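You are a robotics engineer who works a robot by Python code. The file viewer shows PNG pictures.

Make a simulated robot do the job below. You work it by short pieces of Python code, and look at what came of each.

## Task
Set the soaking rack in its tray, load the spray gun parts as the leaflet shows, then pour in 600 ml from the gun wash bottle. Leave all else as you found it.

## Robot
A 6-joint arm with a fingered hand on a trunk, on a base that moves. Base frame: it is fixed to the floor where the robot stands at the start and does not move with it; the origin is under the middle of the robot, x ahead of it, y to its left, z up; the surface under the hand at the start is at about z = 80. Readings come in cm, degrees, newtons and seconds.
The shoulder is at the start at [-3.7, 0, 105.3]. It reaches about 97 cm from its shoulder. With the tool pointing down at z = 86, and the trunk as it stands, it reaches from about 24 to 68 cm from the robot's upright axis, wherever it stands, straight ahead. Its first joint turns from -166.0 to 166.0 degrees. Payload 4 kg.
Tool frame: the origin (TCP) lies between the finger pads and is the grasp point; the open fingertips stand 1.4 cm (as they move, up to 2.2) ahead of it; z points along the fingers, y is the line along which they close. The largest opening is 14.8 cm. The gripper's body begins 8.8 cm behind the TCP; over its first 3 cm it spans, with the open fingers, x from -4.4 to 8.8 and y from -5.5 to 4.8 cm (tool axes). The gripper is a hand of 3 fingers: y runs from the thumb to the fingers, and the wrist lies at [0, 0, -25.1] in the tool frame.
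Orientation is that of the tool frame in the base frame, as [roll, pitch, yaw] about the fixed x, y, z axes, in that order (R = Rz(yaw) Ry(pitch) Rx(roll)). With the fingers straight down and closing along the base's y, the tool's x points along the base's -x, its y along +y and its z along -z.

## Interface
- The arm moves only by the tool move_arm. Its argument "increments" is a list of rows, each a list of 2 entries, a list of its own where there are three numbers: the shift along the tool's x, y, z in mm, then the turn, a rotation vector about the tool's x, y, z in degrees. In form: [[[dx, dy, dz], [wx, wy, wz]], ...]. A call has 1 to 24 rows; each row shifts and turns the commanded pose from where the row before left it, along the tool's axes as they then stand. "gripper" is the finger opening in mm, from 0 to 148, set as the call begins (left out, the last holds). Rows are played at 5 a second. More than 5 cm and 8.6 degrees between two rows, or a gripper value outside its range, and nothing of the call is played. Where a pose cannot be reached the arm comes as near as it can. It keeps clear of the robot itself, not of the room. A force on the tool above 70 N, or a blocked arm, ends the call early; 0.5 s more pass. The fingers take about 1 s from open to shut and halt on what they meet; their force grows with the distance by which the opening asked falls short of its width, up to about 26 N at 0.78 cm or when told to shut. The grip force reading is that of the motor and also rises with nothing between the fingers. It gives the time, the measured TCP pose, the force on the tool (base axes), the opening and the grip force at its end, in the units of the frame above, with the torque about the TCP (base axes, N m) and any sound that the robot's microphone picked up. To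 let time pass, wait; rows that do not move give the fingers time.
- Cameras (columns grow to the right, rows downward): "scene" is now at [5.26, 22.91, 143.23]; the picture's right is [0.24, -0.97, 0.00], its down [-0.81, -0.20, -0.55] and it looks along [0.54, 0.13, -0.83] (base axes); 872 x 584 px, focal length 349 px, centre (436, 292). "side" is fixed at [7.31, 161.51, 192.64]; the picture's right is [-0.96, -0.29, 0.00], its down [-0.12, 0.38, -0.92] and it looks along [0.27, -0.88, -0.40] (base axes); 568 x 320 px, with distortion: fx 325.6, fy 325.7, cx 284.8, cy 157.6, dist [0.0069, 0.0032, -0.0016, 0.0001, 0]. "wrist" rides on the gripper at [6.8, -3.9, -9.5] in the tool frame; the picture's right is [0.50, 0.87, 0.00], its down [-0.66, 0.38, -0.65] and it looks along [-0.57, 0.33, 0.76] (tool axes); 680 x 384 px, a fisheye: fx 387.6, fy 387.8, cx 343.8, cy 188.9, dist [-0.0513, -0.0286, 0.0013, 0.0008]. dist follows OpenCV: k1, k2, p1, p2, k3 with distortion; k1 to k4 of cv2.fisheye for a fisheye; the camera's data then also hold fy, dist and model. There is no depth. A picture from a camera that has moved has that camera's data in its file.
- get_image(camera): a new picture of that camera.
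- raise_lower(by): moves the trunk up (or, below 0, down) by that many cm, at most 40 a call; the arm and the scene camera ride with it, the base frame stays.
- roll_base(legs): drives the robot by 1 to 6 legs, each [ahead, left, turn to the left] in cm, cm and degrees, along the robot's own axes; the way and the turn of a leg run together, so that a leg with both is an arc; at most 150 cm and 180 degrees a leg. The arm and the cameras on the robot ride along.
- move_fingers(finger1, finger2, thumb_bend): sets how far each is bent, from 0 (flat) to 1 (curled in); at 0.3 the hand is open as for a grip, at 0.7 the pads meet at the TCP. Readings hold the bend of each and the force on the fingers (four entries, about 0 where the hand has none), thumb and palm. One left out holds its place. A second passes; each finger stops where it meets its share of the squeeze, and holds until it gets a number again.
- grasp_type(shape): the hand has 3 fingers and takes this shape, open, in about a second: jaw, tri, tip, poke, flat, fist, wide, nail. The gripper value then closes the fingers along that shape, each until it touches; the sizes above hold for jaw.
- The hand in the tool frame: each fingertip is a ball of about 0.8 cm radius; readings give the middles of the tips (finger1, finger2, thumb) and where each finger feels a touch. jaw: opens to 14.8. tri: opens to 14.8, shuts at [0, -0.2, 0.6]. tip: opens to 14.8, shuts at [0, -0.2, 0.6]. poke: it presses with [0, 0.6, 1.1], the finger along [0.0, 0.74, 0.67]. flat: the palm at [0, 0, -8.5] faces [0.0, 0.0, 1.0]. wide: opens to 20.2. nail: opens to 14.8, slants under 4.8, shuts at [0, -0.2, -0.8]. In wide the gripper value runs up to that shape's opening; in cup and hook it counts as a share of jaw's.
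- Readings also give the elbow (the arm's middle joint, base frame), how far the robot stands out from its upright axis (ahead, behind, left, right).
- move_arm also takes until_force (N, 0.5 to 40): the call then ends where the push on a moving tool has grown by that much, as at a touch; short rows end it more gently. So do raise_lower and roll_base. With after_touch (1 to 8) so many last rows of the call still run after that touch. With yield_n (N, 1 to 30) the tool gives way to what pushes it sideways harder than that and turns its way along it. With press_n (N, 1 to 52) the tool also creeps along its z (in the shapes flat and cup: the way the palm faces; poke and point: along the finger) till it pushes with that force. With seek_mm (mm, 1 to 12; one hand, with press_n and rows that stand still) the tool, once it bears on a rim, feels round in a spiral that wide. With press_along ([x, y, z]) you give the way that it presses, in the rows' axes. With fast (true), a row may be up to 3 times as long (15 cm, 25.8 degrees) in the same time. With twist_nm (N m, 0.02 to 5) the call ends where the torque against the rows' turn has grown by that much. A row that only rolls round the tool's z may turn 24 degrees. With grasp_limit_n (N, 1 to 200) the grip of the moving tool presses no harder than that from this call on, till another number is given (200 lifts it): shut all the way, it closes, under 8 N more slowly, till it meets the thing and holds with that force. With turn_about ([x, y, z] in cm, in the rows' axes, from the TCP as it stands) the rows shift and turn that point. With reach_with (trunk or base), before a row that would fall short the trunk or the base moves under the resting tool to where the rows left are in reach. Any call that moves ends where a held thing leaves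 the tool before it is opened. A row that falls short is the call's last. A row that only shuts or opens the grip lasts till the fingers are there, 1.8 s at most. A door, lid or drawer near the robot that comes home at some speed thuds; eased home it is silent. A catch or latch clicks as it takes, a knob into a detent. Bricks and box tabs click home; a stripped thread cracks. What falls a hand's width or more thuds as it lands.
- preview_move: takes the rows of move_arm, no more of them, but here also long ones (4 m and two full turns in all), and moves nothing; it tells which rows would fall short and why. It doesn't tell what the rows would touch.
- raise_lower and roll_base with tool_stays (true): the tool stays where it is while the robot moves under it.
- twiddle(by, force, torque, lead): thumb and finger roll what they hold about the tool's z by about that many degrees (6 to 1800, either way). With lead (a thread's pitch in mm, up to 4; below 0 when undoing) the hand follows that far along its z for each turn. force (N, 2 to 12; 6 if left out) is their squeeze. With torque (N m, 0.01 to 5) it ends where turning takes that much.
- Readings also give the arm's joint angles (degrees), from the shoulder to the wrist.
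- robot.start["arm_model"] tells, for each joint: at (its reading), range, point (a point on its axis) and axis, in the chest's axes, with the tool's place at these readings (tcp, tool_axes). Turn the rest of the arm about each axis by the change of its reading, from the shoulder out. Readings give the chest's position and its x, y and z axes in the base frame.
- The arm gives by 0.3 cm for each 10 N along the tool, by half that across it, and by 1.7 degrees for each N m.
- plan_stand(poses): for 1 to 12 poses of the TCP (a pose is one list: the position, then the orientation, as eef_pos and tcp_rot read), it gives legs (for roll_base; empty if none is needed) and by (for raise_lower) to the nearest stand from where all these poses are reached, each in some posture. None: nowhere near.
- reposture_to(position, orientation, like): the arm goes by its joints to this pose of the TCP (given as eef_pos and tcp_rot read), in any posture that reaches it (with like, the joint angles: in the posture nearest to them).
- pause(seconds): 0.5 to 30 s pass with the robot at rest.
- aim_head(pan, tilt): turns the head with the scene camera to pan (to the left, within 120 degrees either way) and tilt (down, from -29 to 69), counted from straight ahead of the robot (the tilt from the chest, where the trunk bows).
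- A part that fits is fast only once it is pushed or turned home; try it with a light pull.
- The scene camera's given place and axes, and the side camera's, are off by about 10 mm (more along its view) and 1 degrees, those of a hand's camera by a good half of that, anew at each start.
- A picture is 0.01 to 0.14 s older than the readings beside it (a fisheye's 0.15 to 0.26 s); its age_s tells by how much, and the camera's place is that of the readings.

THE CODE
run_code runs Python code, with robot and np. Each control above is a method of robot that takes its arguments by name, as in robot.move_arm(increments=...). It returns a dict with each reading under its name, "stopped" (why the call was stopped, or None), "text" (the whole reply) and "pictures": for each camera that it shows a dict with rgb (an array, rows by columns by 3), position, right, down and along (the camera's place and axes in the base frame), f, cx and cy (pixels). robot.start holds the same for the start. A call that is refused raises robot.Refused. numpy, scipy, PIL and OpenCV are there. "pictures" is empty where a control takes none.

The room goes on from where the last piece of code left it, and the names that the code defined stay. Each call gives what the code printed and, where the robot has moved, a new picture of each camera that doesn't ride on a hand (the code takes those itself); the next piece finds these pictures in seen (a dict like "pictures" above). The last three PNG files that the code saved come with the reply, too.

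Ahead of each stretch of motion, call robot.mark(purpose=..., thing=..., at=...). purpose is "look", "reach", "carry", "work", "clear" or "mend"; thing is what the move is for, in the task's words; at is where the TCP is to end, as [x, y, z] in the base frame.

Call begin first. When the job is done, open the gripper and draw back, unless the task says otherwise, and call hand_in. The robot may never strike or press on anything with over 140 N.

Request:
begin()

```text
The code runs in /workdir/runs/start0.
clock: 0.0
eef_pos: [38.77, -7.55, 108.5]
tcp_rot: [179.9, 0.0, 180.0]
force: [0.1, 0.6, 0.0]
ft_torque: [0.0, -0.02, 0.02]
width: 14.79
grip_force: 0.0
shape: jaw
bend: [0.3, 0.3, 0.3]
finger forces: [0.1, 0.1, 0.1, 0.0, 0.0, 0.0]
fingertips: [[7.09, 4.16, 0.59], [-7.09, 4.09, 0.65], [0.0, -8.26, 0.63]]
joint angles: [11.7, -1.5, 0.0, 101.3, 2.2, 70.1, -102.2]
elbow: [5.66, -0.77, 141.62]
trunk travel left (down, up): [-20.4, 11.3]
robot x, y, heading: [0.19, 0.16, 0.0]
stands out: [47.0, 30.8, 34.7, 26.0]
chest position: [-6.61, 0.08, 105.85]
chest axes: [[0.9842, 0.0, -0.1773], [0.0, 1.0, 0.0], [0.1773, 0.0, 0.9842]]
head pan, tilt: [14.0, 56.4]
at 0 s; pictures: scene, side
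```

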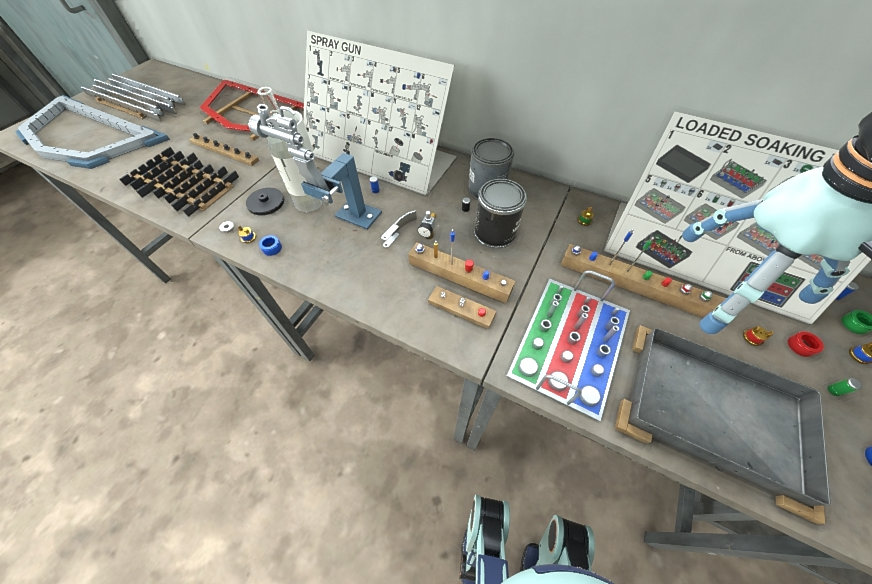

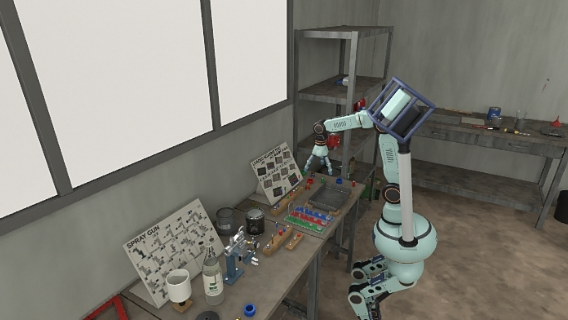

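```python
import numpy as np, cv2, os, json
from PIL import Image
print(os.getcwd(), os.listdir('.'))
s=robot.start
for k,v in s.items():
    if k!='pictures': print(k, ':', v)
for k,p in s['pictures'].items():
    print(k,{a:(b if a!='rgb' else b.shape) for a,b in p.items()})
def save(name,rgb,box=None,z=1):
    im=Image.fromarray(np.asarray(rgb).astype(np.uint8))
    if box: im=im.crop(box)
    if z!=1: im=im.resize((int(im.width*z),int(im.height*z)),Image.LANCZOS)
    im.save(name)
w=robot.get_image(camera='wrist')
print(w.keys())
print({a:(b if a!='rgb' else b.shape) for a,b in w['pictures']['wrist'].items()})
save('w0.png',w['pictures']['wrist']['rgb'],z=2)
save('s0.png',s['pictures']['scene']['rgb'],(480,90,872,540),3)
save('side0.png',s['pictures']['side']['rgb'],(180,120,420,320),5)
```

```text
/workdir/runs/start0 ['now.json', '.link', '.new', '.mark', '.shown', 'printed.txt', 'pics']
stopped : None
text : clock: 0.0
eef_pos: [38.77, -7.55, 108.5]
tcp_rot: [179.9, 0.0, 180.0]
force: [0.1, 0.6, 0.0]
ft_torque: [0.0, -0.02, 0.02]
width: 14.79
grip_force: 0.0
shape: jaw
bend: [0.3, 0.3, 0.3]
finger forces: [0.1, 0.1, 0.1, 0.0, 0.0, 0.0]
fingertips: [[7.09, 4.16, 0.59], [-7.09, 4.09, 0.65], [0.0, -8.26, 0.63]]
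joint angles: [11.7, -1.5, 0.0, 101.3, 2.2, 70.1, -102.2]
elbow: [5.66, -0.77, 141.62]
trunk travel left (down, up): [-20.4, 11.3]
robot x, y, heading: [0.19, 0.16, 0.0]
stands out: [47.0, 30.8, 34.7, 26.0]
chest position: [-6.61, 0.08, 105.85]
chest axes: [[0.9842, 0.0, -0.1773], [0.0, 1.0, 0.0], [0.1773, 0.0, 0.9842]]
head pan, tilt: [14.0, 56.4]
clock : 0.0
eef_pos : [38.77, -7.55, 108.5]
tcp_rot : [179.9, 0.0, 180.0]
force : [0.1, 0.6, 0.0]
ft_torque : [0.0, -0.02, 0.02]
width : 14.79
grip_force : 0.0
shape : jaw
bend : [0.3, 0.3, 0.3]
finger forces : [0.1, 0.1, 0.1, 0.0, 0.0, 0.0]
fingertips : [[7.09, 4.16, 0.59], [-7.09, 4.09, 0.65], [0.0, -8.26, 0.63]]
joint angles : [11.7, -1.5, 0.0, 101.3, 2.2, 70.1, -102.2]
elbow : [5.66, -0.77, 141.62]
trunk travel left (down, up) : [-20.4, 11.3]
robot x, y, heading : [0.19, 0.16, 0.0]
stands out : [47.0, 30.8, 34.7, 26.0]
chest position : [-6.61, 0.08, 105.85]
chest axes : [[0.9842, 0.0, -0.1773], [0.0, 1.0, 0.0], [0.1773, 0.0, 0.9842]]
head pan, tilt : [14.0, 56.4]
arm_model : {'at': [11.66, -1.48, 0.0, 101.33, 2.18, 70.14, -102.22], 'range': [[-164.0, 164.0], [-84.0, 118.0], [0.0, 0.0], [2.0, 147.0], [-164.0, 164.0], [-115.0, 115.0], [-172.0, 172.0]], 'point': [[3.0, 0.0, -16.75], [3.0, 0.0, 0.0], [2.72, 0.06, 11.23], [5.78, -0.57, 37.53], [17.08, -2.91, 39.38], [39.76, -7.59, 35.36], [41.0, -7.59, 28.47]], 'axis': [[0.0, 0.0, -1.0], [0.2021, 0.9794, 0.0], [0.0, 0.0, 0.0], [0.2021, 0.9794, 0.0], [0.9649, -0.1992, -0.1711], [0.2084, 0.9773, 0.0375], [0.1775, -0.0001, -0.9841]], 'slides': [False, False, False, False, False, False, False], 'tcp': [44.21, -7.59, 10.69], 'tool_axes': [[-0.9841, 0.0, -0.1775], [0.0, 1.0, -0.0001], [0.1775, -0.0001, -0.9841]]}
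scene {'position': array([  5.26,  22.91, 143.23]), 'right': array([ 0.2412, -0.9705,  0.    ]), 'down': array([-0.8082, -0.2008, -0.5536]), 'along': array([ 0.5373,  0.1335, -0.8328]), 'f': 349.3, 'cx': 436.0, 'cy': 292.0, 'age_s': 0.038, 'rgb': (584, 872, 3)}
wrist {'position': array([ 32.  , -11.43, 117.85]), 'right': array([-5.007e-01,  8.656e-01, -4.000e-04]), 'down': array([0.6552, 0.3793, 0.6533]), 'along': array([ 0.5657,  0.3269, -0.7571]), 'f': 387.6, 'cx': 343.8, 'cy': 188.9, 'fy': 387.8, 'dist': array([-0.0513, -0.0286,  0.0013,  0.0008]), 'model': 'fisheye', 'age_s': 0.235, 'rgb': (384, 680, 3)}
side {'position': array([  7.31, 161.51, 192.64]), 'right': array([-0.9573, -0.2892,  0.    ]), 'down': array([-0.115 ,  0.3808, -0.9175]), 'along': array([ 0.2653, -0.8783, -0.3978]), 'f': 325.6, 'cx': 284.8, 'cy': 157.6, 'fy': 325.7, 'dist': array([ 0.0069,  0.0032, -0.0016,  0.0001,  0.    ]), 'model': 'radial', 'age_s': 0.043, 'rgb': (320, 568, 3)}
dict_keys(['stopped', 'text', 'taken', 'pictures'])
{'position': array([ 32.  , -11.43, 117.85]), 'right': array([-5.007e-01,  8.656e-01, -4.000e-04]), 'down': array([0.6552, 0.3793, 0.6533]), 'along': array([ 0.5657,  0.3269, -0.7571]), 'f': 387.6, 'cx': 343.8, 'cy': 188.9, 'fy': 387.8, 'dist': array([-0.0513, -0.0286,  0.0013,  0.0008]), 'model': 'fisheye', 'age_s': 0.235, 'rgb': (384, 680, 3)}
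at 0 s; pictures: w0.png, s0.png, side0.png
```

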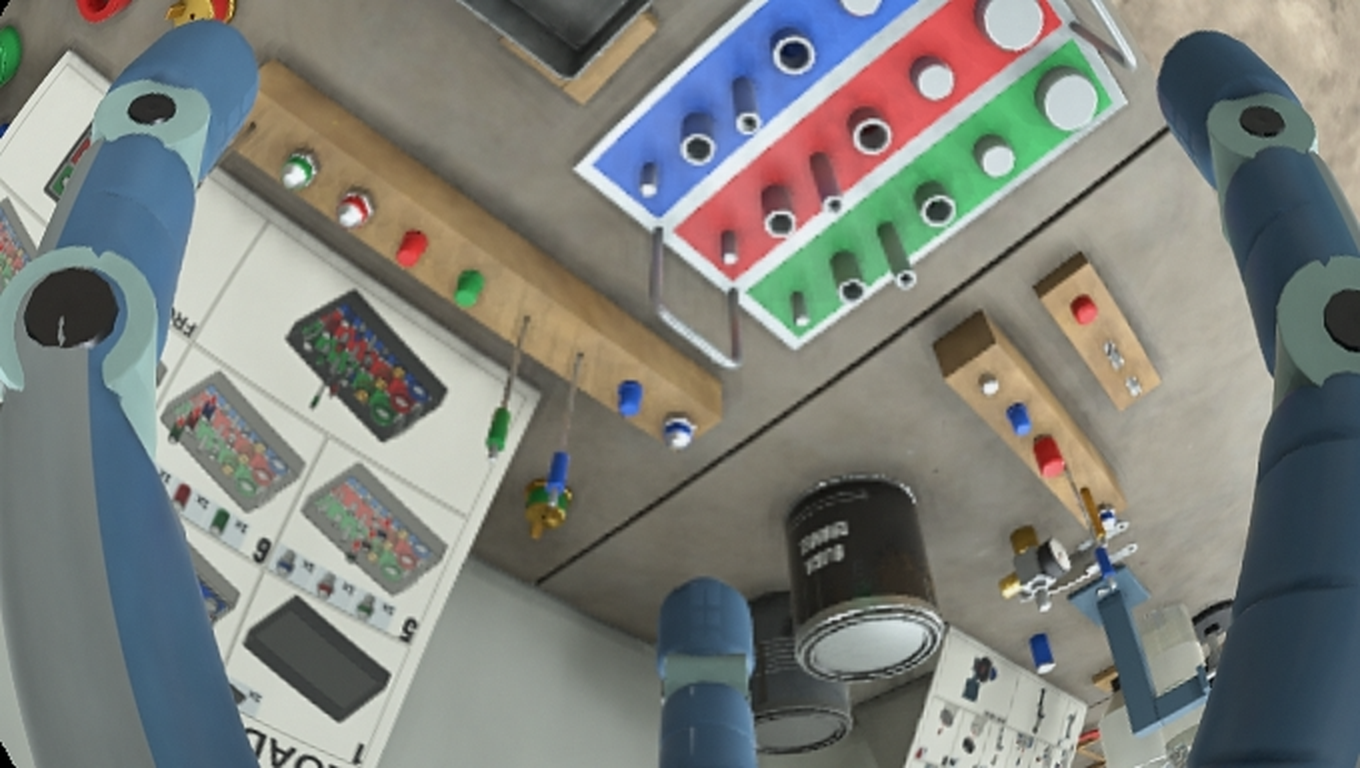

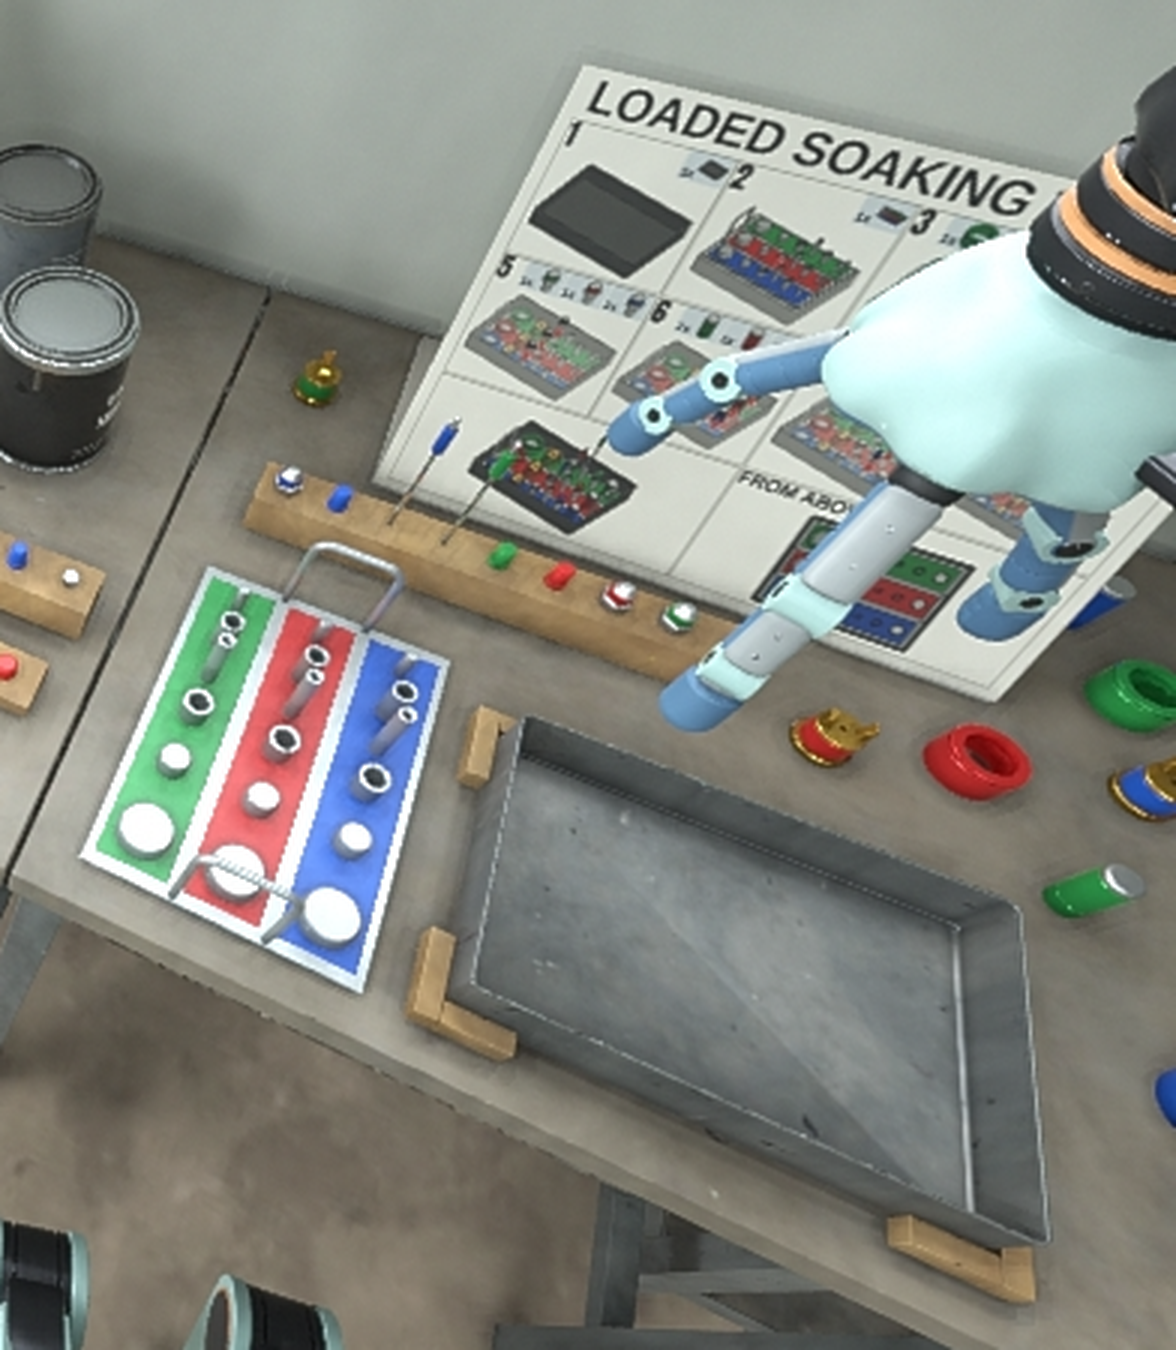

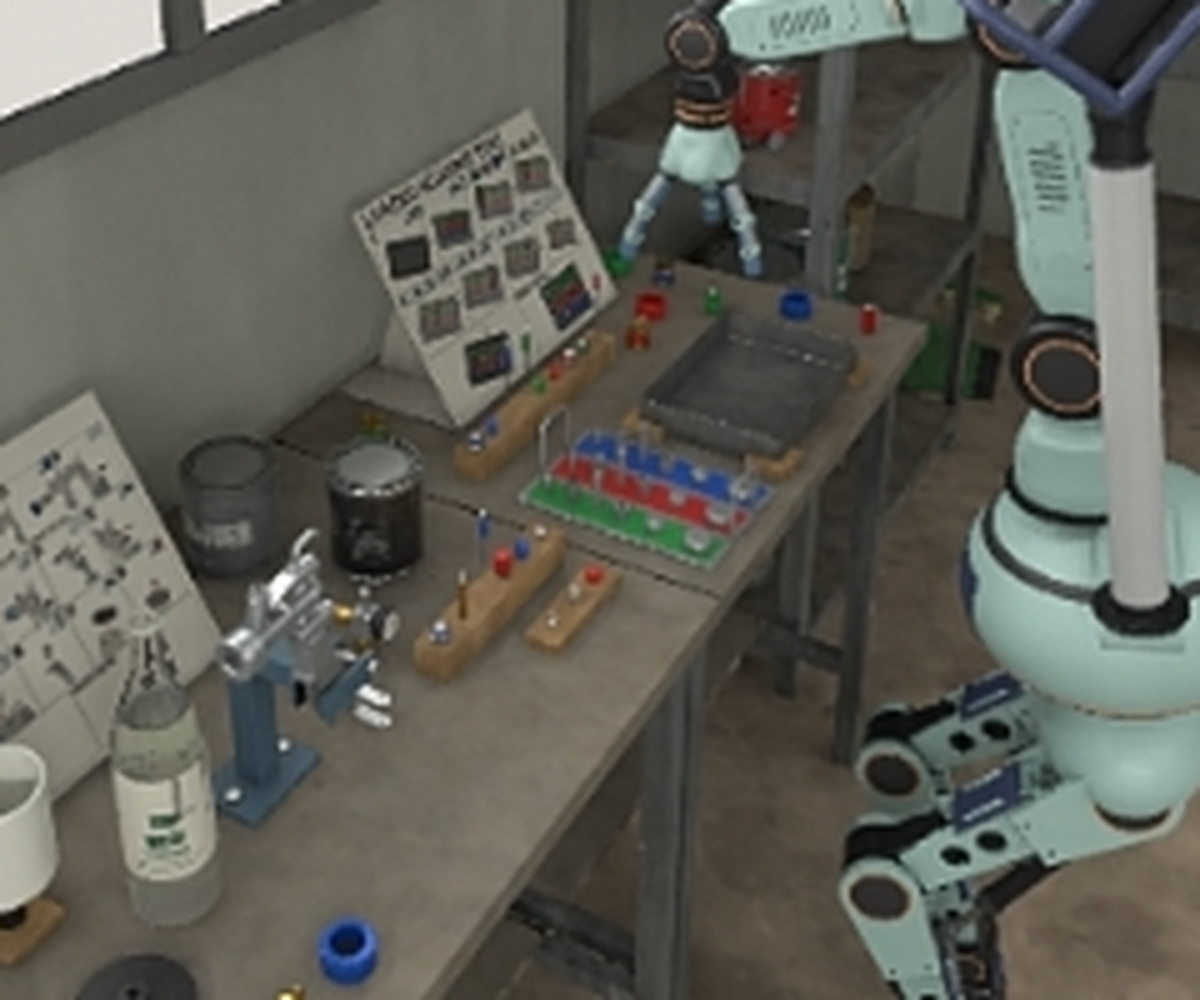

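```python
from scipy.spatial.transform import Rotation as Rot
import pickle
PICS={}
def keep(name,p,r=None):
    q=dict(p); 
    if r is not None:
        q['eef']=np.array(r['eef_pos'],float); q['rot']=np.array(r['tcp_rot'],float)
        for k in ['chest position','chest axes','head pan, tilt','robot x, y, heading','fingertips','joint angles']:
            q[k]=r.get(k)
    PICS[name]=q
    Image.fromarray(q['rgb']).save('/tmp/pic_%s.png'%name) if False else None
    return q
def ray(p,u,v):
    fx=p['f']; fy=p.get('fy',fx)
    m=p.get('model')
    K=np.array([[fx,0,p['cx']],[0,fy,p['cy']],[0,0,1.]])
    if m=='fisheye':
        x=(u-p['cx'])/fx; y=(v-p['cy'])/fy
        td=np.hypot(x,y); k=p['dist']; t=td
        for i in range(20):
            t=td/(1+k[0]*t**2+k[1]*t**4+k[2]*t**6+k[3]*t**8)
        s=np.sin(t)/max(td,1e-9)
        c=np.array([x*s,y*s,np.cos(t)])
    elif m=='radial':
        q=cv2.undistortPoints(np.array([[[u,v]]],float),K,np.array(p['dist'],float))[0,0]
        c=np.array([q[0],q[1],1.])
    else:
        c=np.array([(u-p['cx'])/fx,(v-p['cy'])/fy,1.])
    d=c[0]*p['right']+c[1]*p['down']+c[2]*p['along']
    return d/np.linalg.norm(d)
def proj(p,X):
    X=np.atleast_2d(np.array(X,float))-p['position']
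    c=np.stack([X@p['right'],X@p['down'],X@p['along']],1)
    fx=p['f']; fy=p.get('fy',fx); m=p.get('model')
    if m=='fisheye':
        r=np.hypot(c[:,0],c[:,1]); t=np.arctan2(r,c[:,2]); k=p['dist']
        td=t*(1+k[0]*t**2+k[1]*t**4+k[2]*t**6+k[3]*t**8)
        x=c[:,0]/np.maximum(r,1e-9)*td; y=c[:,1]/np.maximum(r,1e-9)*td
    else:
        x=c[:,0]/c[:,2]; y=c[:,1]/c[:,2]
        if m=='radial':
            k=p['dist']; r2=x*x+y*y; g=1+k[0]*r2+k[1]*r2**2+k[4]*r2**3
            x,y=x*g+2*k[2]*x*y+k[3]*(r2+2*x*x), y*g+k[2]*(r2+2*y*y)+2*k[3]*x*y
    o=np.stack([x*fx+p['cx'],y*fy+p['cy']],1)
    return o[0] if len(o)==1 else o
def onz(p,u,v,z):
    d=ray(p,u,v); t=(z-p['position'][2])/d[2]
    return p['position']+t*d
def tri(obs):
    A=np.zeros((3,3)); b=np.zeros(3)
    for p,u,v in obs:
        d=ray(p,u,v); M=np.eye(3)-np.outer(d,d); A+=M; b+=M@p['position']
    X=np.linalg.solve(A,b)
    return X,[np.round(proj(p,X)-[u,v],1) for p,u,v in obs]
np.set_printoptions(precision=2,suppress=True,linewidth=160)
for k in ['scene','wrist','side']: keep(k+'0',s['pictures'][k],s)
robot.mark(purpose='look',thing='spray gun parts and leaflet',at=s['eef_pos'])
r=robot.aim_head(pan=-35,tilt=45)
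print(r['text']); print(r['pictures'].keys())
p=robot.get_image(camera='scene')['pictures']['scene']; keep('scene1',p,r)
print({a:b for a,b in p.items() if a!='rgb'})
save('s1.png',p['rgb'],(250,120,680,480),3)
```

```text
clock: 1.6
eef_pos: [38.77, -7.55, 108.5]
tcp_rot: [179.9, 0.0, 180.0]
force: [0.1, 0.0, 0.6]
ft_torque: [0.01, 0.01, 0.01]
width: 14.79
grip_force: 0.1
shape: jaw
bend: [0.3, 0.3, 0.3]
finger forces: [0.0, 0.0, 0.0, 0.1, 0.1, 0.0]
fingertips: [[7.09, 4.16, 0.59], [-7.09, 4.09, 0.65], [0.0, -8.26, 0.63]]
joint angles: [11.7, -1.5, 0.0, 101.3, 2.2, 70.1, -102.2]
elbow: [5.66, -0.77, 141.62]
trunk travel left (down, up): [-20.4, 11.3]
robot x, y, heading: [0.19, 0.16, 0.0]
stands out: [47.0, 30.8, 36.1, 26.0]
chest position: [-6.61, 0.08, 105.85]
chest axes: [[0.9842, 0.0, -0.1773], [0.0, 1.0, 0.0], [0.1773, 0.0, 0.9842]]
head pan, tilt: [-35.1, 45.0]
dict_keys([])
{'position': array([  5.13,  15.72, 144.94]), 'right': array([-0.57, -0.82,  0.  ]), 'down': array([-0.58,  0.41, -0.71]), 'along': array([ 0.58, -0.41, -0.71]), 'f': 349.3, 'cx': 436.0, 'cy': 292.0, 'age_s': 0.043}
at 2 s; pictures: scene, side, s1.png
```

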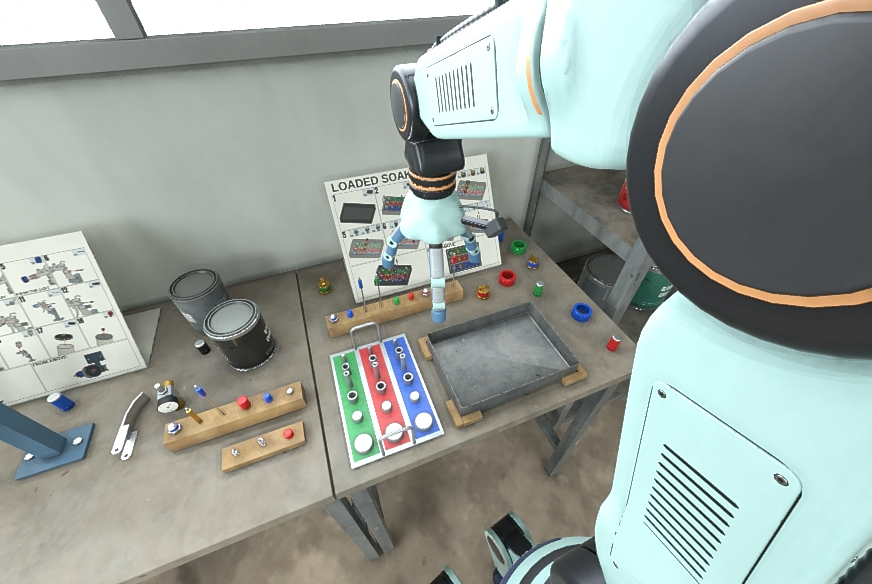

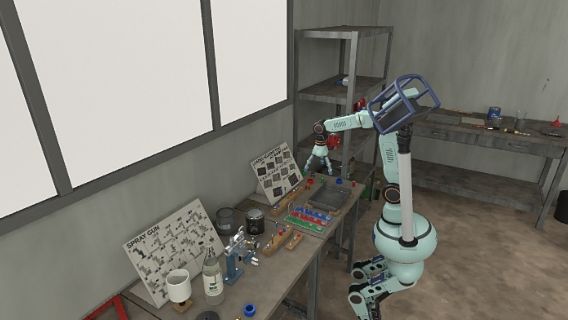

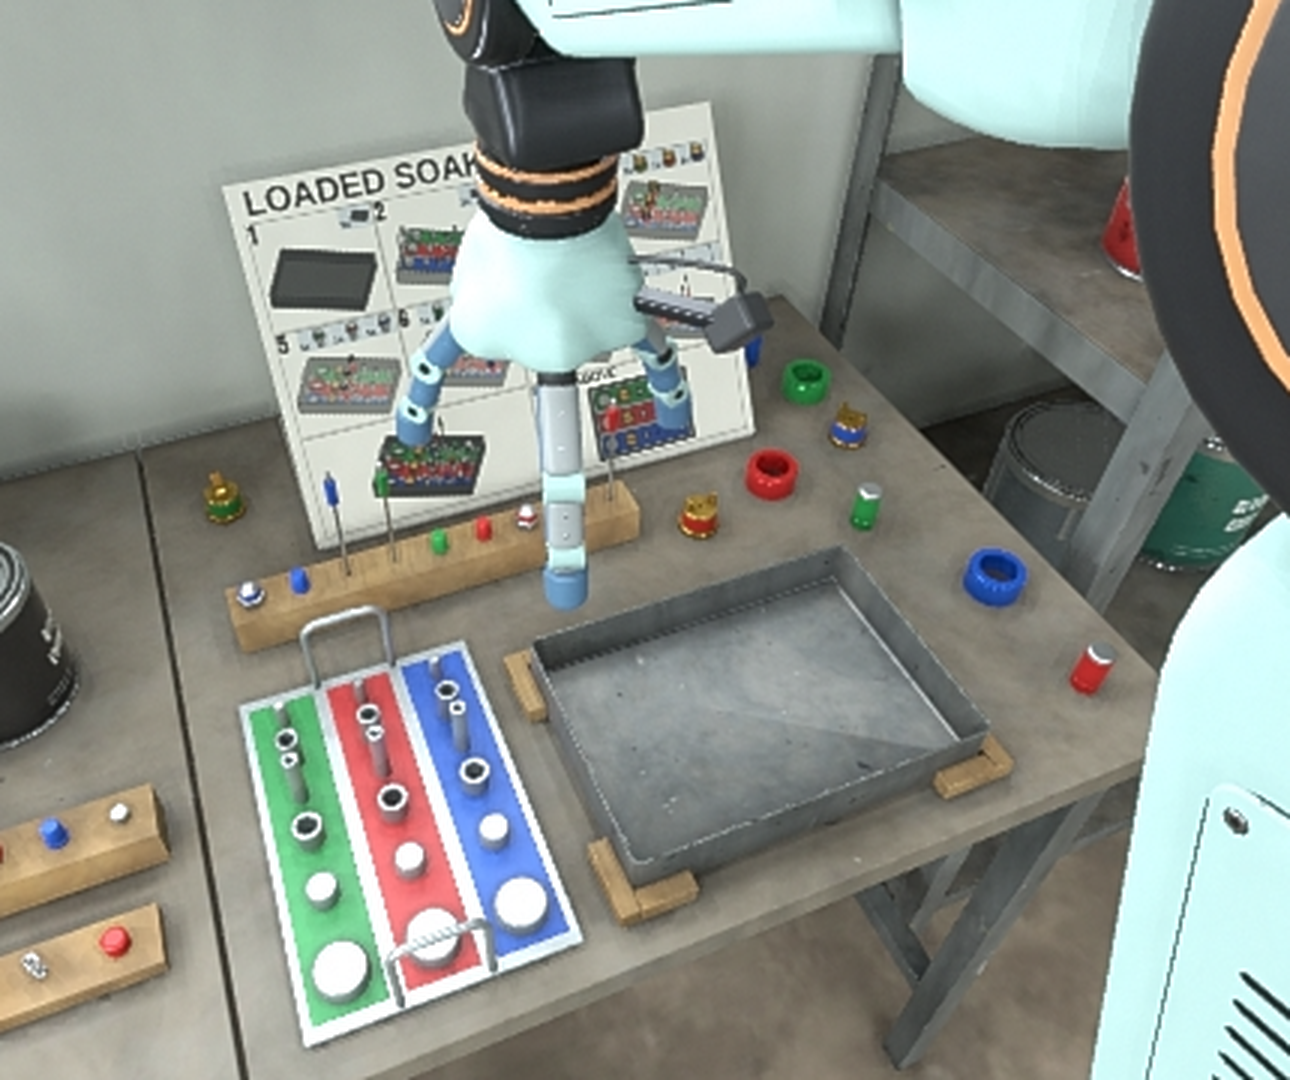

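```python
P0=PICS['scene0'];P1=PICS['scene1'];W0=PICS['wrist0'];S0=PICS['side0']
def c0(x,y): return (480+x/3-0.5+0.0,90+y/3-0.5)
def c1(x,y): return (250+x/3-0.5,120+y/3-0.5)
def cw(x,y): return (x/2-0.5,y/2-0.5)
pts={'rack far left':[c0(210,567),c1(238,706),cw(797,350)],
'rack far right':[c0(451,661),c1(466,641),cw(574,169)],
'rack near left':[c0(79,856),c1(306,1046),cw(1128,102)],
'rack near right':[c0(362,993),c1(583,940),None],
'g big':[c0(145,828),c1(341,967),cw(1068,100)],
'r big':[c0(233,870),c1(433,935),cw(1012,20)],
'g mid':[c0(174,757),c1(321,887),cw(997,158)],
'r mid':[c0(262,797),c1(410,857),cw(935,81)],
'g sock':[c0(198,703),c1(307,826),cw(938,208)],
'r sock':[c0(284,740),c1(392,797),cw(872,135)],
'b sock':[c0(373,778),c1(474,770),cw(794,54)],
'g tube':[c0(227,640),c1(289,761),cw(906,278)],
'r tube':[c0(315,677),c1(375,733),cw(834,204)],
'b tube':[c0(408,715),c1(458,707),cw(749,123)],
'g sock2':[c0(233,621),c1(287,739),cw(852,291)],
'r sock2':[c0(316,656),c1(368,714),cw(780,222)],
'b sock2':[c0(404,691),c1(447,690),cw(698,149)],
'g pin':[c0(243,594),c1(281,707),cw(802,320)],
'r pin':[c0(325,627),c1(360,683),cw(730,257)],
'b pin':[c0(412,660),c1(435,661),cw(649,188)],
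'blue noz':[c0(289,474),c1(249,590),cw(678,441)],
'blue needle top':[c0(457,420),c1(329,474),cw(555,505)],
'tray far left':[c0(526,717),c1(531,641),cw(570,78)],
}
for k,v in pts.items():
    obs=[(P,)+tuple(q) for P,q in zip([P0,P1,W0],v) if q is not None]
    X,e=tri(obs)
    print(k,X,e,' | z80:',[onz(o[0],o[1],o[2],80)[:2] for o in obs])
```

```text
rack far left [54.86  9.43 80.76] [array([0.3, 0.8]), array([0.5, 1.2]), array([-0.9,  3.6])]  | z80: [array([55.67,  9.34]), array([55.81,  9.34]), array([54.79,  9.62])]
rack far right [51.05 -7.69 80.03] [array([0.7, 1.9]), array([0.4, 0.7]), array([-0.6,  5.3])]  | z80: [array([51.51, -7.59]), array([51.3 , -7.72]), array([50.45, -7.91])]
rack near left [30.08 15.59 81.66] [array([2. , 2.2]), array([0.6, 2.3]), array([-0.5,  6.5])]  | z80: [array([31.09, 15.82]), array([31.14, 15.52]), array([29.33, 16.29])]
rack near right [27.06 -1.5  79.42] [array([ 0. , -0.3]), array([0.1, 0.2])]  | z80: [array([26.82, -1.28]), array([26.91, -1.35])]
g big [32.6  11.98 82.28] [array([2.1, 2. ]), array([0.9, 2.4]), array([-0.5,  7.1])]  | z80: [array([33.94, 11.99]), array([34.08, 11.78]), array([31.93, 12.94])]
r big [31.22  6.55 82.21] [array([2.4, 2.3]), array([0.8, 2. ]), array([-0.2,  7.6])]  | z80: [array([32.5 ,  6.41]), array([32.56,  6.16]), array([30.46,  7.14])]
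g mid [37.79 10.75 82.32] [array([1.6, 1.9]), array([0.8, 2. ]), array([-0.8,  6.9])]  | z80: [array([39.39, 10.62]), array([39.46, 10.51]), array([37.45, 11.7 ])]
r mid [36.4   5.18 82.28] [array([1.7, 1.9]), array([0.9, 1.8]), array([-0.4,  7.2])]  | z80: [array([37.89,  4.86]), array([37.97,  4.77]), array([35.98,  5.77])]
g sock [41.97  9.68 82.58] [array([1.2, 1.6]), array([0.7, 1.8]), array([-0.9,  6.2])]  | z80: [array([43.86,  9.38]), array([43.94,  9.38]), array([42.01, 10.79])]
r sock [40.63  4.11 82.54] [array([1.4, 1.6]), array([1. , 1.8]), array([-0.6,  7. ])]  | z80: [array([42.42,  3.6 ]), array([42.57,  3.61]), array([40.53,  4.78])]
b sock [39.27 -1.48 82.47] [array([1.8, 2. ]), array([1.3, 1.7]), array([-0.1,  8.5])]  | z80: [array([41.  , -2.13]), array([41.12, -2.16]), array([38.99, -1.29])]
g tube [45.15  8.95 85.71] [array([0.8, 1.7]), array([0.3, 1.2]), array([-1. ,  5.1])]  | z80: [array([49.49,  7.75]), array([49.3 ,  8.23]), array([46.83, 12.2 ])]
r tube [43.82  3.33 85.56] [array([1. , 1.6]), array([0.7, 1.5]), array([-0.9,  6.4])]  | z80: [array([47.89,  1.65]), array([47.87,  2.12]), array([45.14,  5.48])]
b tube [42.46 -2.32 85.52] [array([1.2, 1.7]), array([1. , 1.3]), array([-0.5,  7.3])]  | z80: [array([46.37, -4.51]), array([46.35, -4.  ]), array([43.5 , -1.17])]
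g sock2 [48.23  8.13 83.64] [array([0.8, 1.6]), array([0.1, 1.2]), array([-1. ,  4.6])]  | z80: [array([51.22,  7.42]), array([51.07,  7.57]), array([49.36,  9.91])]
r sock2 [46.97  2.54 83.32] [array([0.9, 1.6]), array([0.6, 1.4]), array([-0.9,  6. ])]  | z80: [array([49.65,  1.6 ]), array([49.63,  1.76]), array([47.7 ,  3.54])]
b sock2 [45.63 -3.1  83.24] [array([1.1, 1.9]), array([0.8, 1.2]), array([-0.6,  6.9])]  | z80: [array([48.23, -4.31]), array([48.14, -4.11]), array([46.17, -2.68])]
g pin [51.65  7.3  82.62] [array([1. , 0.7]), array([-0.2,  1.3]), array([-0.8,  2.8])]  | z80: [array([53.79,  6.84]), array([53.89,  6.76]), array([52.7 ,  8.54])]
r pin [50.35  1.65 82.41] [array([1. , 0.7]), array([0.2, 1.4]), array([-0.9,  3.8])]  | z80: [array([52.29,  1.  ]), array([52.47,  0.95]), array([51.11,  2.35])]
b pin [49.02 -4.02 82.29] [array([0.5, 1.2]), array([0.8, 1.1]), array([-0.6,  5.2])]  | z80: [array([50.94, -4.94]), array([51.01, -4.75]), array([49.52, -3.8 ])]
blue noz [61.96  5.04 84.34] [array([0.6, 0.9]), array([-0.8,  0.4]), array([-0.6,  1.2])]  | z80: [array([66.38,  3.88]), array([66.04,  4.08]), array([65.59,  7.13])]
blue needle top [60.51 -2.57 93.57] [array([0.7, 0.3]), array([-0.8, -0. ]), array([-0.1, -0.4])]  | z80: [array([75.68, -9.38]), array([75.02, -7.57]), array([76.54,  2.43])]
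tray far left [ 45.03 -10.17  84.17] [array([1.4, 1.5]), array([1.6, 1.6]), array([0.1, 8.5])]  | z80: [array([ 48.14, -12.27]), array([ 48.38, -11.89]), array([ 45.79, -10.45])]
at 2 s; pictures: none, as the robot has not moved
```

```python
import time
for k,(x,y,z) in {'g cap':(224,505,81),'r cap':(699,520,81),'b cap':(848,430,81),'r ring':(772,466,82),'g ring':(806,375,82),'b ring':(996,567,82),'g knob':(863,520,80),'r knob':(1086,684,80),'b knob':(752,360,80),'b noz':(249,595,84),'b plug':(299,585,83),'b needle':(348,573,83),'g needle':(394,560,83),'g plug':(439,547,83),'r plug':(484,532,83),'r noz':(527,518,84),'r needle':(611,497,83),
 'tray FL':(531,641,84.2),'tray FR':(842,547,84.2),'tray NR':(990,730,84.2),'tray NL':(636,864,84.2),'leaf BL':(318,548,80),'leaf BR':(755,434,80),'table corner far':(778,295,80),'edge near':(400,1075,80),'edge near2':(1140,760,80)}.items():
    print(k,onz(P1,*c1(x,y),z))
print('leaf TL',tri([(P0,*c0(583,66)),(P1,*c1(223,186)),(S0,180+352/5,120+207/5)]))
print('leaf TR',tri([(P1,*c1(710,102)),(S0,180+528/5,120+110/5)]))
print('bottle top',tri([(P0,265,91),(S0,180+148/5,120+625/5)]))
print('bottle bot',onz(P0,308,203,80),onz(S0,180+175/5,120+895/5,80))
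save('a.png',P0['rgb'],(200,60,420,270),5)
save('b.png',W0['rgb'][::-1,::-1],(400,0,680,300),4)
```

```text
g cap [75.58  2.09 81.  ]
r cap [ 50.34 -30.67  81.  ]
b cap [ 51.42 -49.95  81.  ]
r ring [ 51.09 -39.72  82.  ]
g ring [ 58.97 -51.67  82.  ]
b ring [ 31.68 -46.17  82.  ]
g knob [ 42.81 -43.14  80.  ]
r knob [ 20.85 -43.96  80.  ]
b knob [ 65.71 -51.05  80.  ]
b noz [61.82  5.   84.  ]
b plug [61.46  1.19 83.  ]
b needle [60.39 -2.54 83.  ]
g needle [59.53 -6.21 83.  ]
g plug [58.7 -9.9 83. ]
r plug [ 58.04 -13.8   83.  ]
r noz [ 56.52 -17.07  84.  ]
r needle [ 55.35 -24.88  83.  ]
tray FL [ 45.58 -10.11  84.2 ]
tray FR [ 39.2  -35.71  84.2 ]
tray NR [ 21.24 -31.43  84.2 ]
tray NL [27.44 -5.69 84.2 ]
leaf BL [67.11 -2.64 80.  ]
leaf BR [ 56.82 -43.29  80.  ]
table corner far [ 73.   -61.61  80.  ]
edge near [26.62 11.79 80.  ]
edge near2 [ 14.59 -41.39  80.  ]
leaf TL (array([ 78.97,  -5.48, 108.77]), [array([ 7.6, -7.9]), array([-1.6, -6.5]), array([1.2, 4.6])])
leaf TR (array([ 68.47, -44.07, 109.69]), [array([ 0.9, -7.9]), array([0.5, 2.5])])
bottle top (array([ 64.96,  71.06, 109.56]), [array([ 1.3, -5.2]), array([1.2, 2.1])])
bottle bot [65.12 72.3  80.  ] [66.79 69.44 80.  ]
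at 2 s; pictures: a.png, b.png
```

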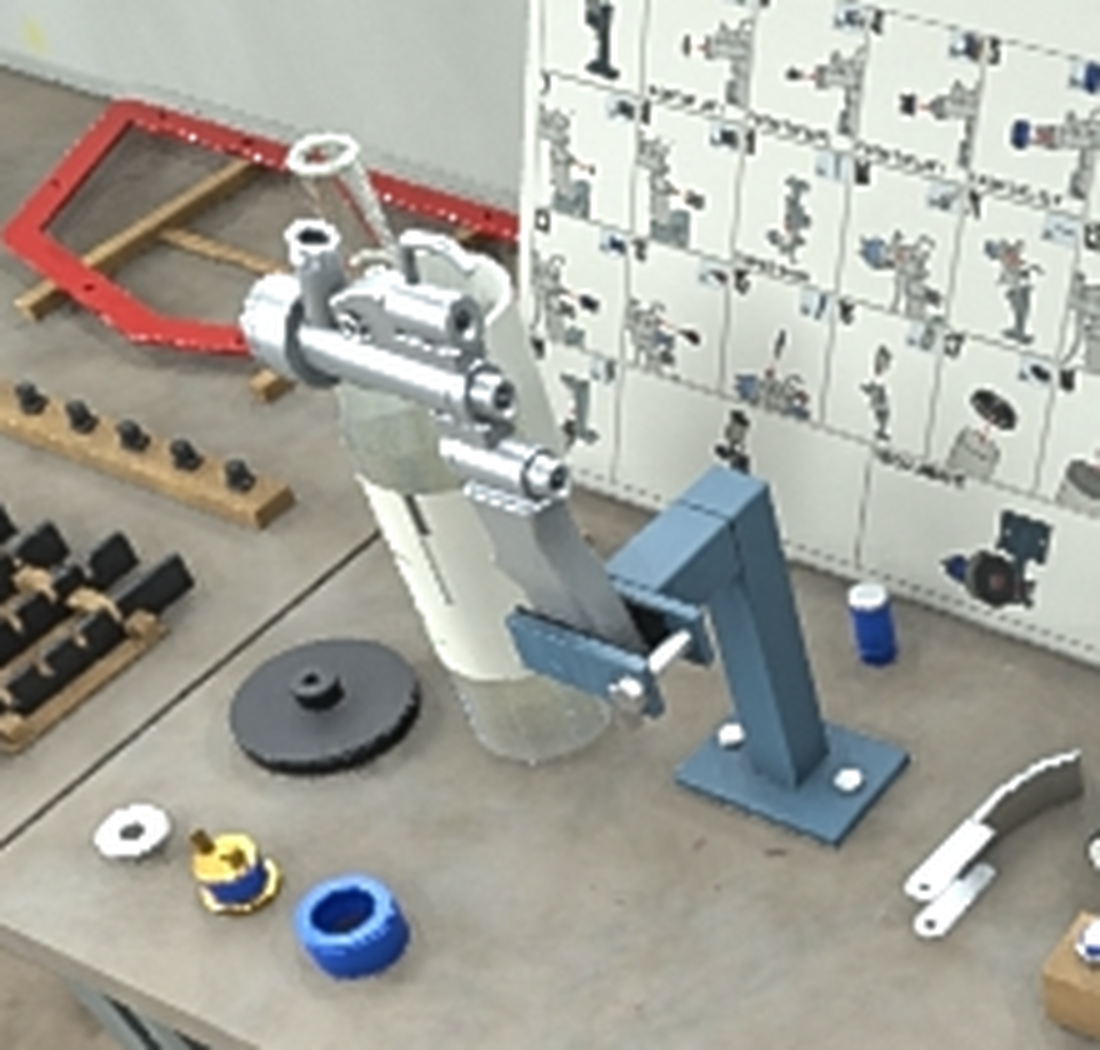

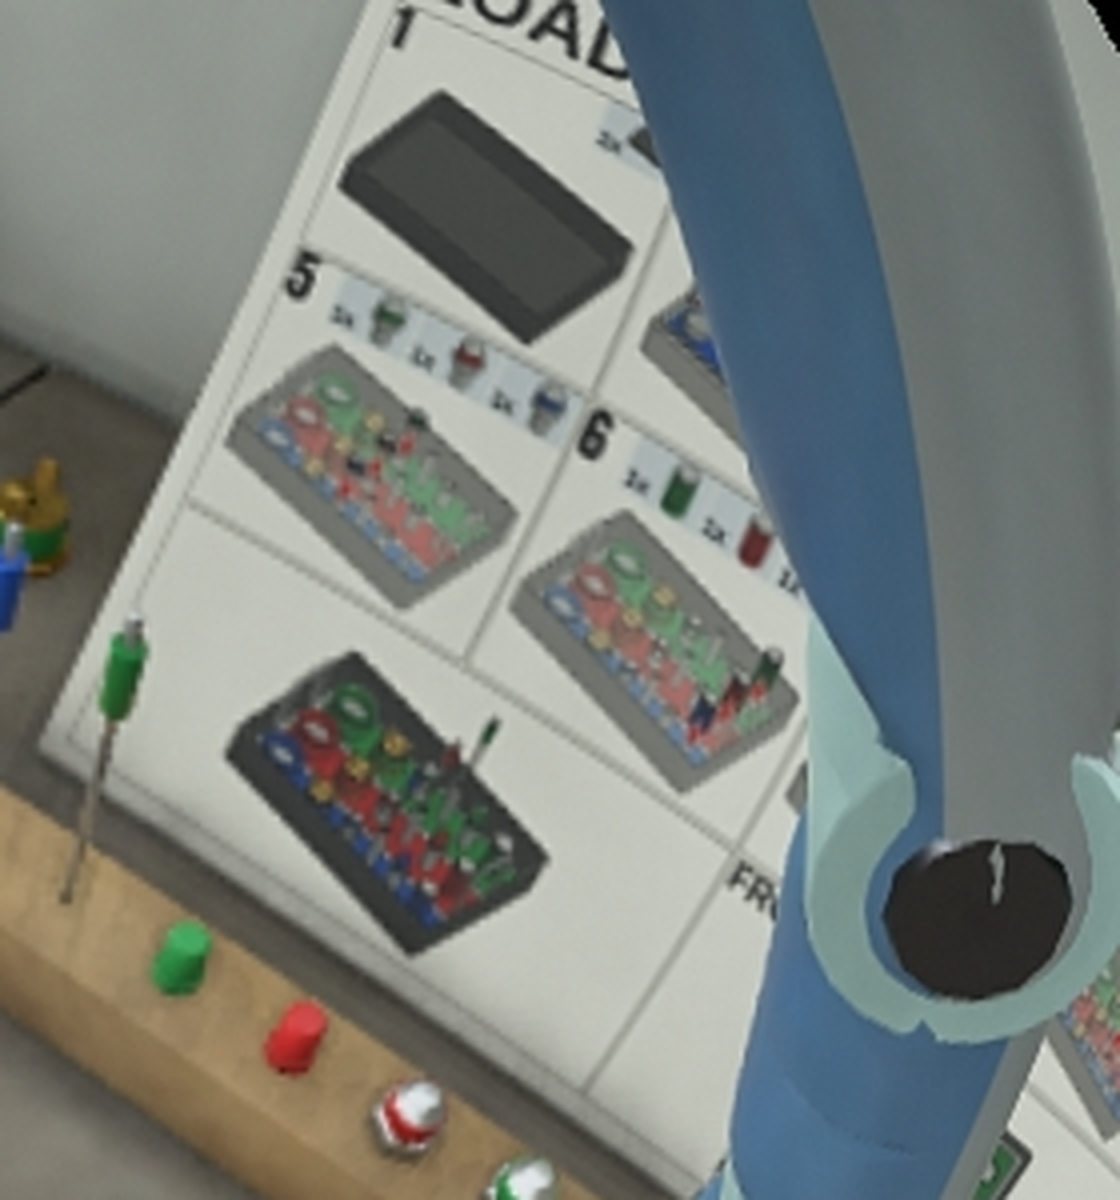

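```python
ST={'r':r}
LOG=[]
def Rpsi(psi): return Rot.from_euler('z',psi-30,degrees=True).as_matrix()@np.diag([-1.,1,-1])
def cur():
    r=ST['r']; return np.array(r['eef_pos'],float),Rot.from_euler('xyz',r['tcp_rot'],degrees=True).as_matrix()
def psi_of(R):
    v=R@np.array([-0.866,0.5,0]); return np.degrees(np.arctan2(v[1],v[0]))
def brief(r):
    R=Rot.from_euler('xyz',r['tcp_rot'],degrees=True).as_matrix()
    extra=[l for l in r['text'].split('\n') if l.split(':')[0] not in ('clock','eef_pos','tcp_rot','force','ft_torque','width','grip_force','shape','bend','finger forces','fingertips','joint angles','elbow','trunk travel left (down, up)','robot x, y, heading','stands out','chest position','chest axes','head pan, tilt')]
    print('t',r['clock'],'p',r['eef_pos'],'psi %.1f'%psi_of(R),'zax',np.round(R[:,2],3).tolist(),'F',r['force'],'T',r['ft_torque'],'w',r['width'],'g',r['grip_force'],'ff',r['finger forces'][:3],'STOP' if r['stopped'] else '',r['stopped'] or '',extra or '')
def upd(r,quiet=False):
    ST['r']=r; LOG.append({k:v for k,v in r.items() if k!='pictures'})
    if not quiet: brief(r)
    return r
def rows_from(poses,p0,R0):
    rows=[]
    for p,R in poses:
        d=R0.T@(p-p0)*10; w=Rot.from_matrix(R0.T@R).as_rotvec(degrees=True)
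        rows.append([[float(x) for x in d],[float(x) for x in w]]); p0,R0=p,R
    return rows
def path(wps,v=4.0,w=7.5,blend=4.0,start=None,acc=1.6,vend=None):
    """wps: list of (pos,R or None). Rounded corners, eased speed; turn spread over the way."""
    p0,R0=start if start else cur()
    P=[p0]; Rs=[R0]
    for p,R in wps:
        P.append(np.array(p,float)); Rs.append(Rs[-1] if R is None else (Rpsi(R) if np.isscalar(R) else R))
    n=len(P)-1
    L=[np.linalg.norm(P[i+1]-P[i]) for i in range(n)]
    def lin(s):
        i=min(int(s),n-1); f=s-i
        return P[i]+(P[i+1]-P[i])*f
    rv=[Rot.from_matrix(Rs[i].T@Rs[i+1]).as_rotvec() for i in range(n)]
    def rot(s):
        i=min(int(s),n-1); f=s-i
        return Rs[i]@Rot.from_rotvec(rv[i]*f).as_matrix()
    bl=blend if hasattr(blend,'__len__') else [blend]*n
    S=np.linspace(0,n,200*n+1); pp=[]
    for s_ in S:
        q=lin(s_); k=int(round(s_))
        if 0<k<n and L[k-1]>1e-6 and L[k]>1e-6 and bl[k-1]>0:
            a=min(bl[k-1]/L[k-1],0.5); b=min(bl[k-1]/L[k],0.5)
            if k-a<=s_<=k+b:
                t=(s_-(k-a))/a*0.5 if s_<=k else 0.5+(s_-k)/b*0.5
                q=(1-t)**2*lin(k-a)+2*t*(1-t)*P[k]+t*t*lin(k+b)
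        pp.append(q)
    pp=np.array(pp)
    ds=np.linalg.norm(np.diff(pp,axis=0),axis=1)
    da=np.repeat([np.degrees(np.linalg.norm(x))/200 for x in rv],200)
    c=np.concatenate([[0],np.cumsum(np.maximum(ds,da*v/w))])
    tot=c[-1]
    if tot<1e-6: return [(P[-1],Rs[-1])]
    ae=acc if vend is None else vend
    for N in range(1,200):
        st=np.array([min(v,acc*(i+0.7),ae*(N-i-0.3)) for i in range(N)])
        if st.sum()>=tot: break
    st*=tot/st.sum(); out=[]
    for x in np.cumsum(st):
        s_=np.interp(x,c,S); out.append((np.array([np.interp(x,c,pp[:,j]) for j in range(3)]),rot(s_)))
    out[-1]=(P[-1],Rs[-1])
    return out
def go(wps,v=4.0,w=7.5,blend=4.0,hold=0,acc=1.6,vend=None,quiet=False,**kw):
    p0,R0=cur()
    rows=rows_from(path(wps,v,w,blend,acc=acc,vend=vend),p0,R0)+[[[0,0,0],[0,0,0]]]*hold
    nch=int(np.ceil(len(rows)/24)); k=int(np.ceil(len(rows)/nch))
    for i in range(0,len(rows),k):
        r=upd(robot.move_arm(increments=rows[i:i+k],**kw),quiet)
        if r['stopped']: break
    return r
def prev(wps):
    p0,R0=cur(); rows=rows_from([(np.array(p,float),Rpsi(R) if np.isscalar(R) else R) for p,R in wps],p0,R0)
    return robot.preview_move(increments=rows)['text']
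def snap(name,cam='wrist'):
    p=robot.get_image(camera=cam)['pictures'][cam]
    return keep(name,p,ST['r'])
print(prev([([40.7,4.0,98],46.3),([40.7,4.0,82],46.3),([40.7,4.0,92],46.3),([33.4,-20.7,92],-43.7),([33.4,-20.7,82],-43.7)]))
robot.mark(purpose='reach',thing='soaking rack',at=[40.7,4.0,82.3])
r=go([([40.7,4.0,99],46.3)],gripper=70)
print(r['pictures'].keys(), r['fingertips'])
W1=snap('w1'); P2=snap('s2','scene')
save('a.png',W1['rgb'],z=2)
save('b.png',P2['rgb'],(300,140,540,400),4)
```

```text
every row is in reach
fingertips at the last pose, as now bent (base frame): [[35.3, -12.8, 81.4], [39.3, -26.5, 81.4], [25.5, -23.1, 81.4]]
t 3.2 p [40.58, 3.91, 98.93] psi 46.5 zax [-0.002, -0.006, -1.0] F [-0.3, -0.1, -0.4] T [0.0, 0.02, -0.05] w 7.55 g 2.9 ff [0.0, 0.1, 0.1]   ["joints allow a turn about the tool's z of: [270.0, -70.0]"]
dict_keys([]) [[3.8, 2.24, 0.63], [-3.8, 2.23, 0.61], [0.01, -4.73, 0.63]]
at 3 s; pictures: scene, side, a.png, b.png
```

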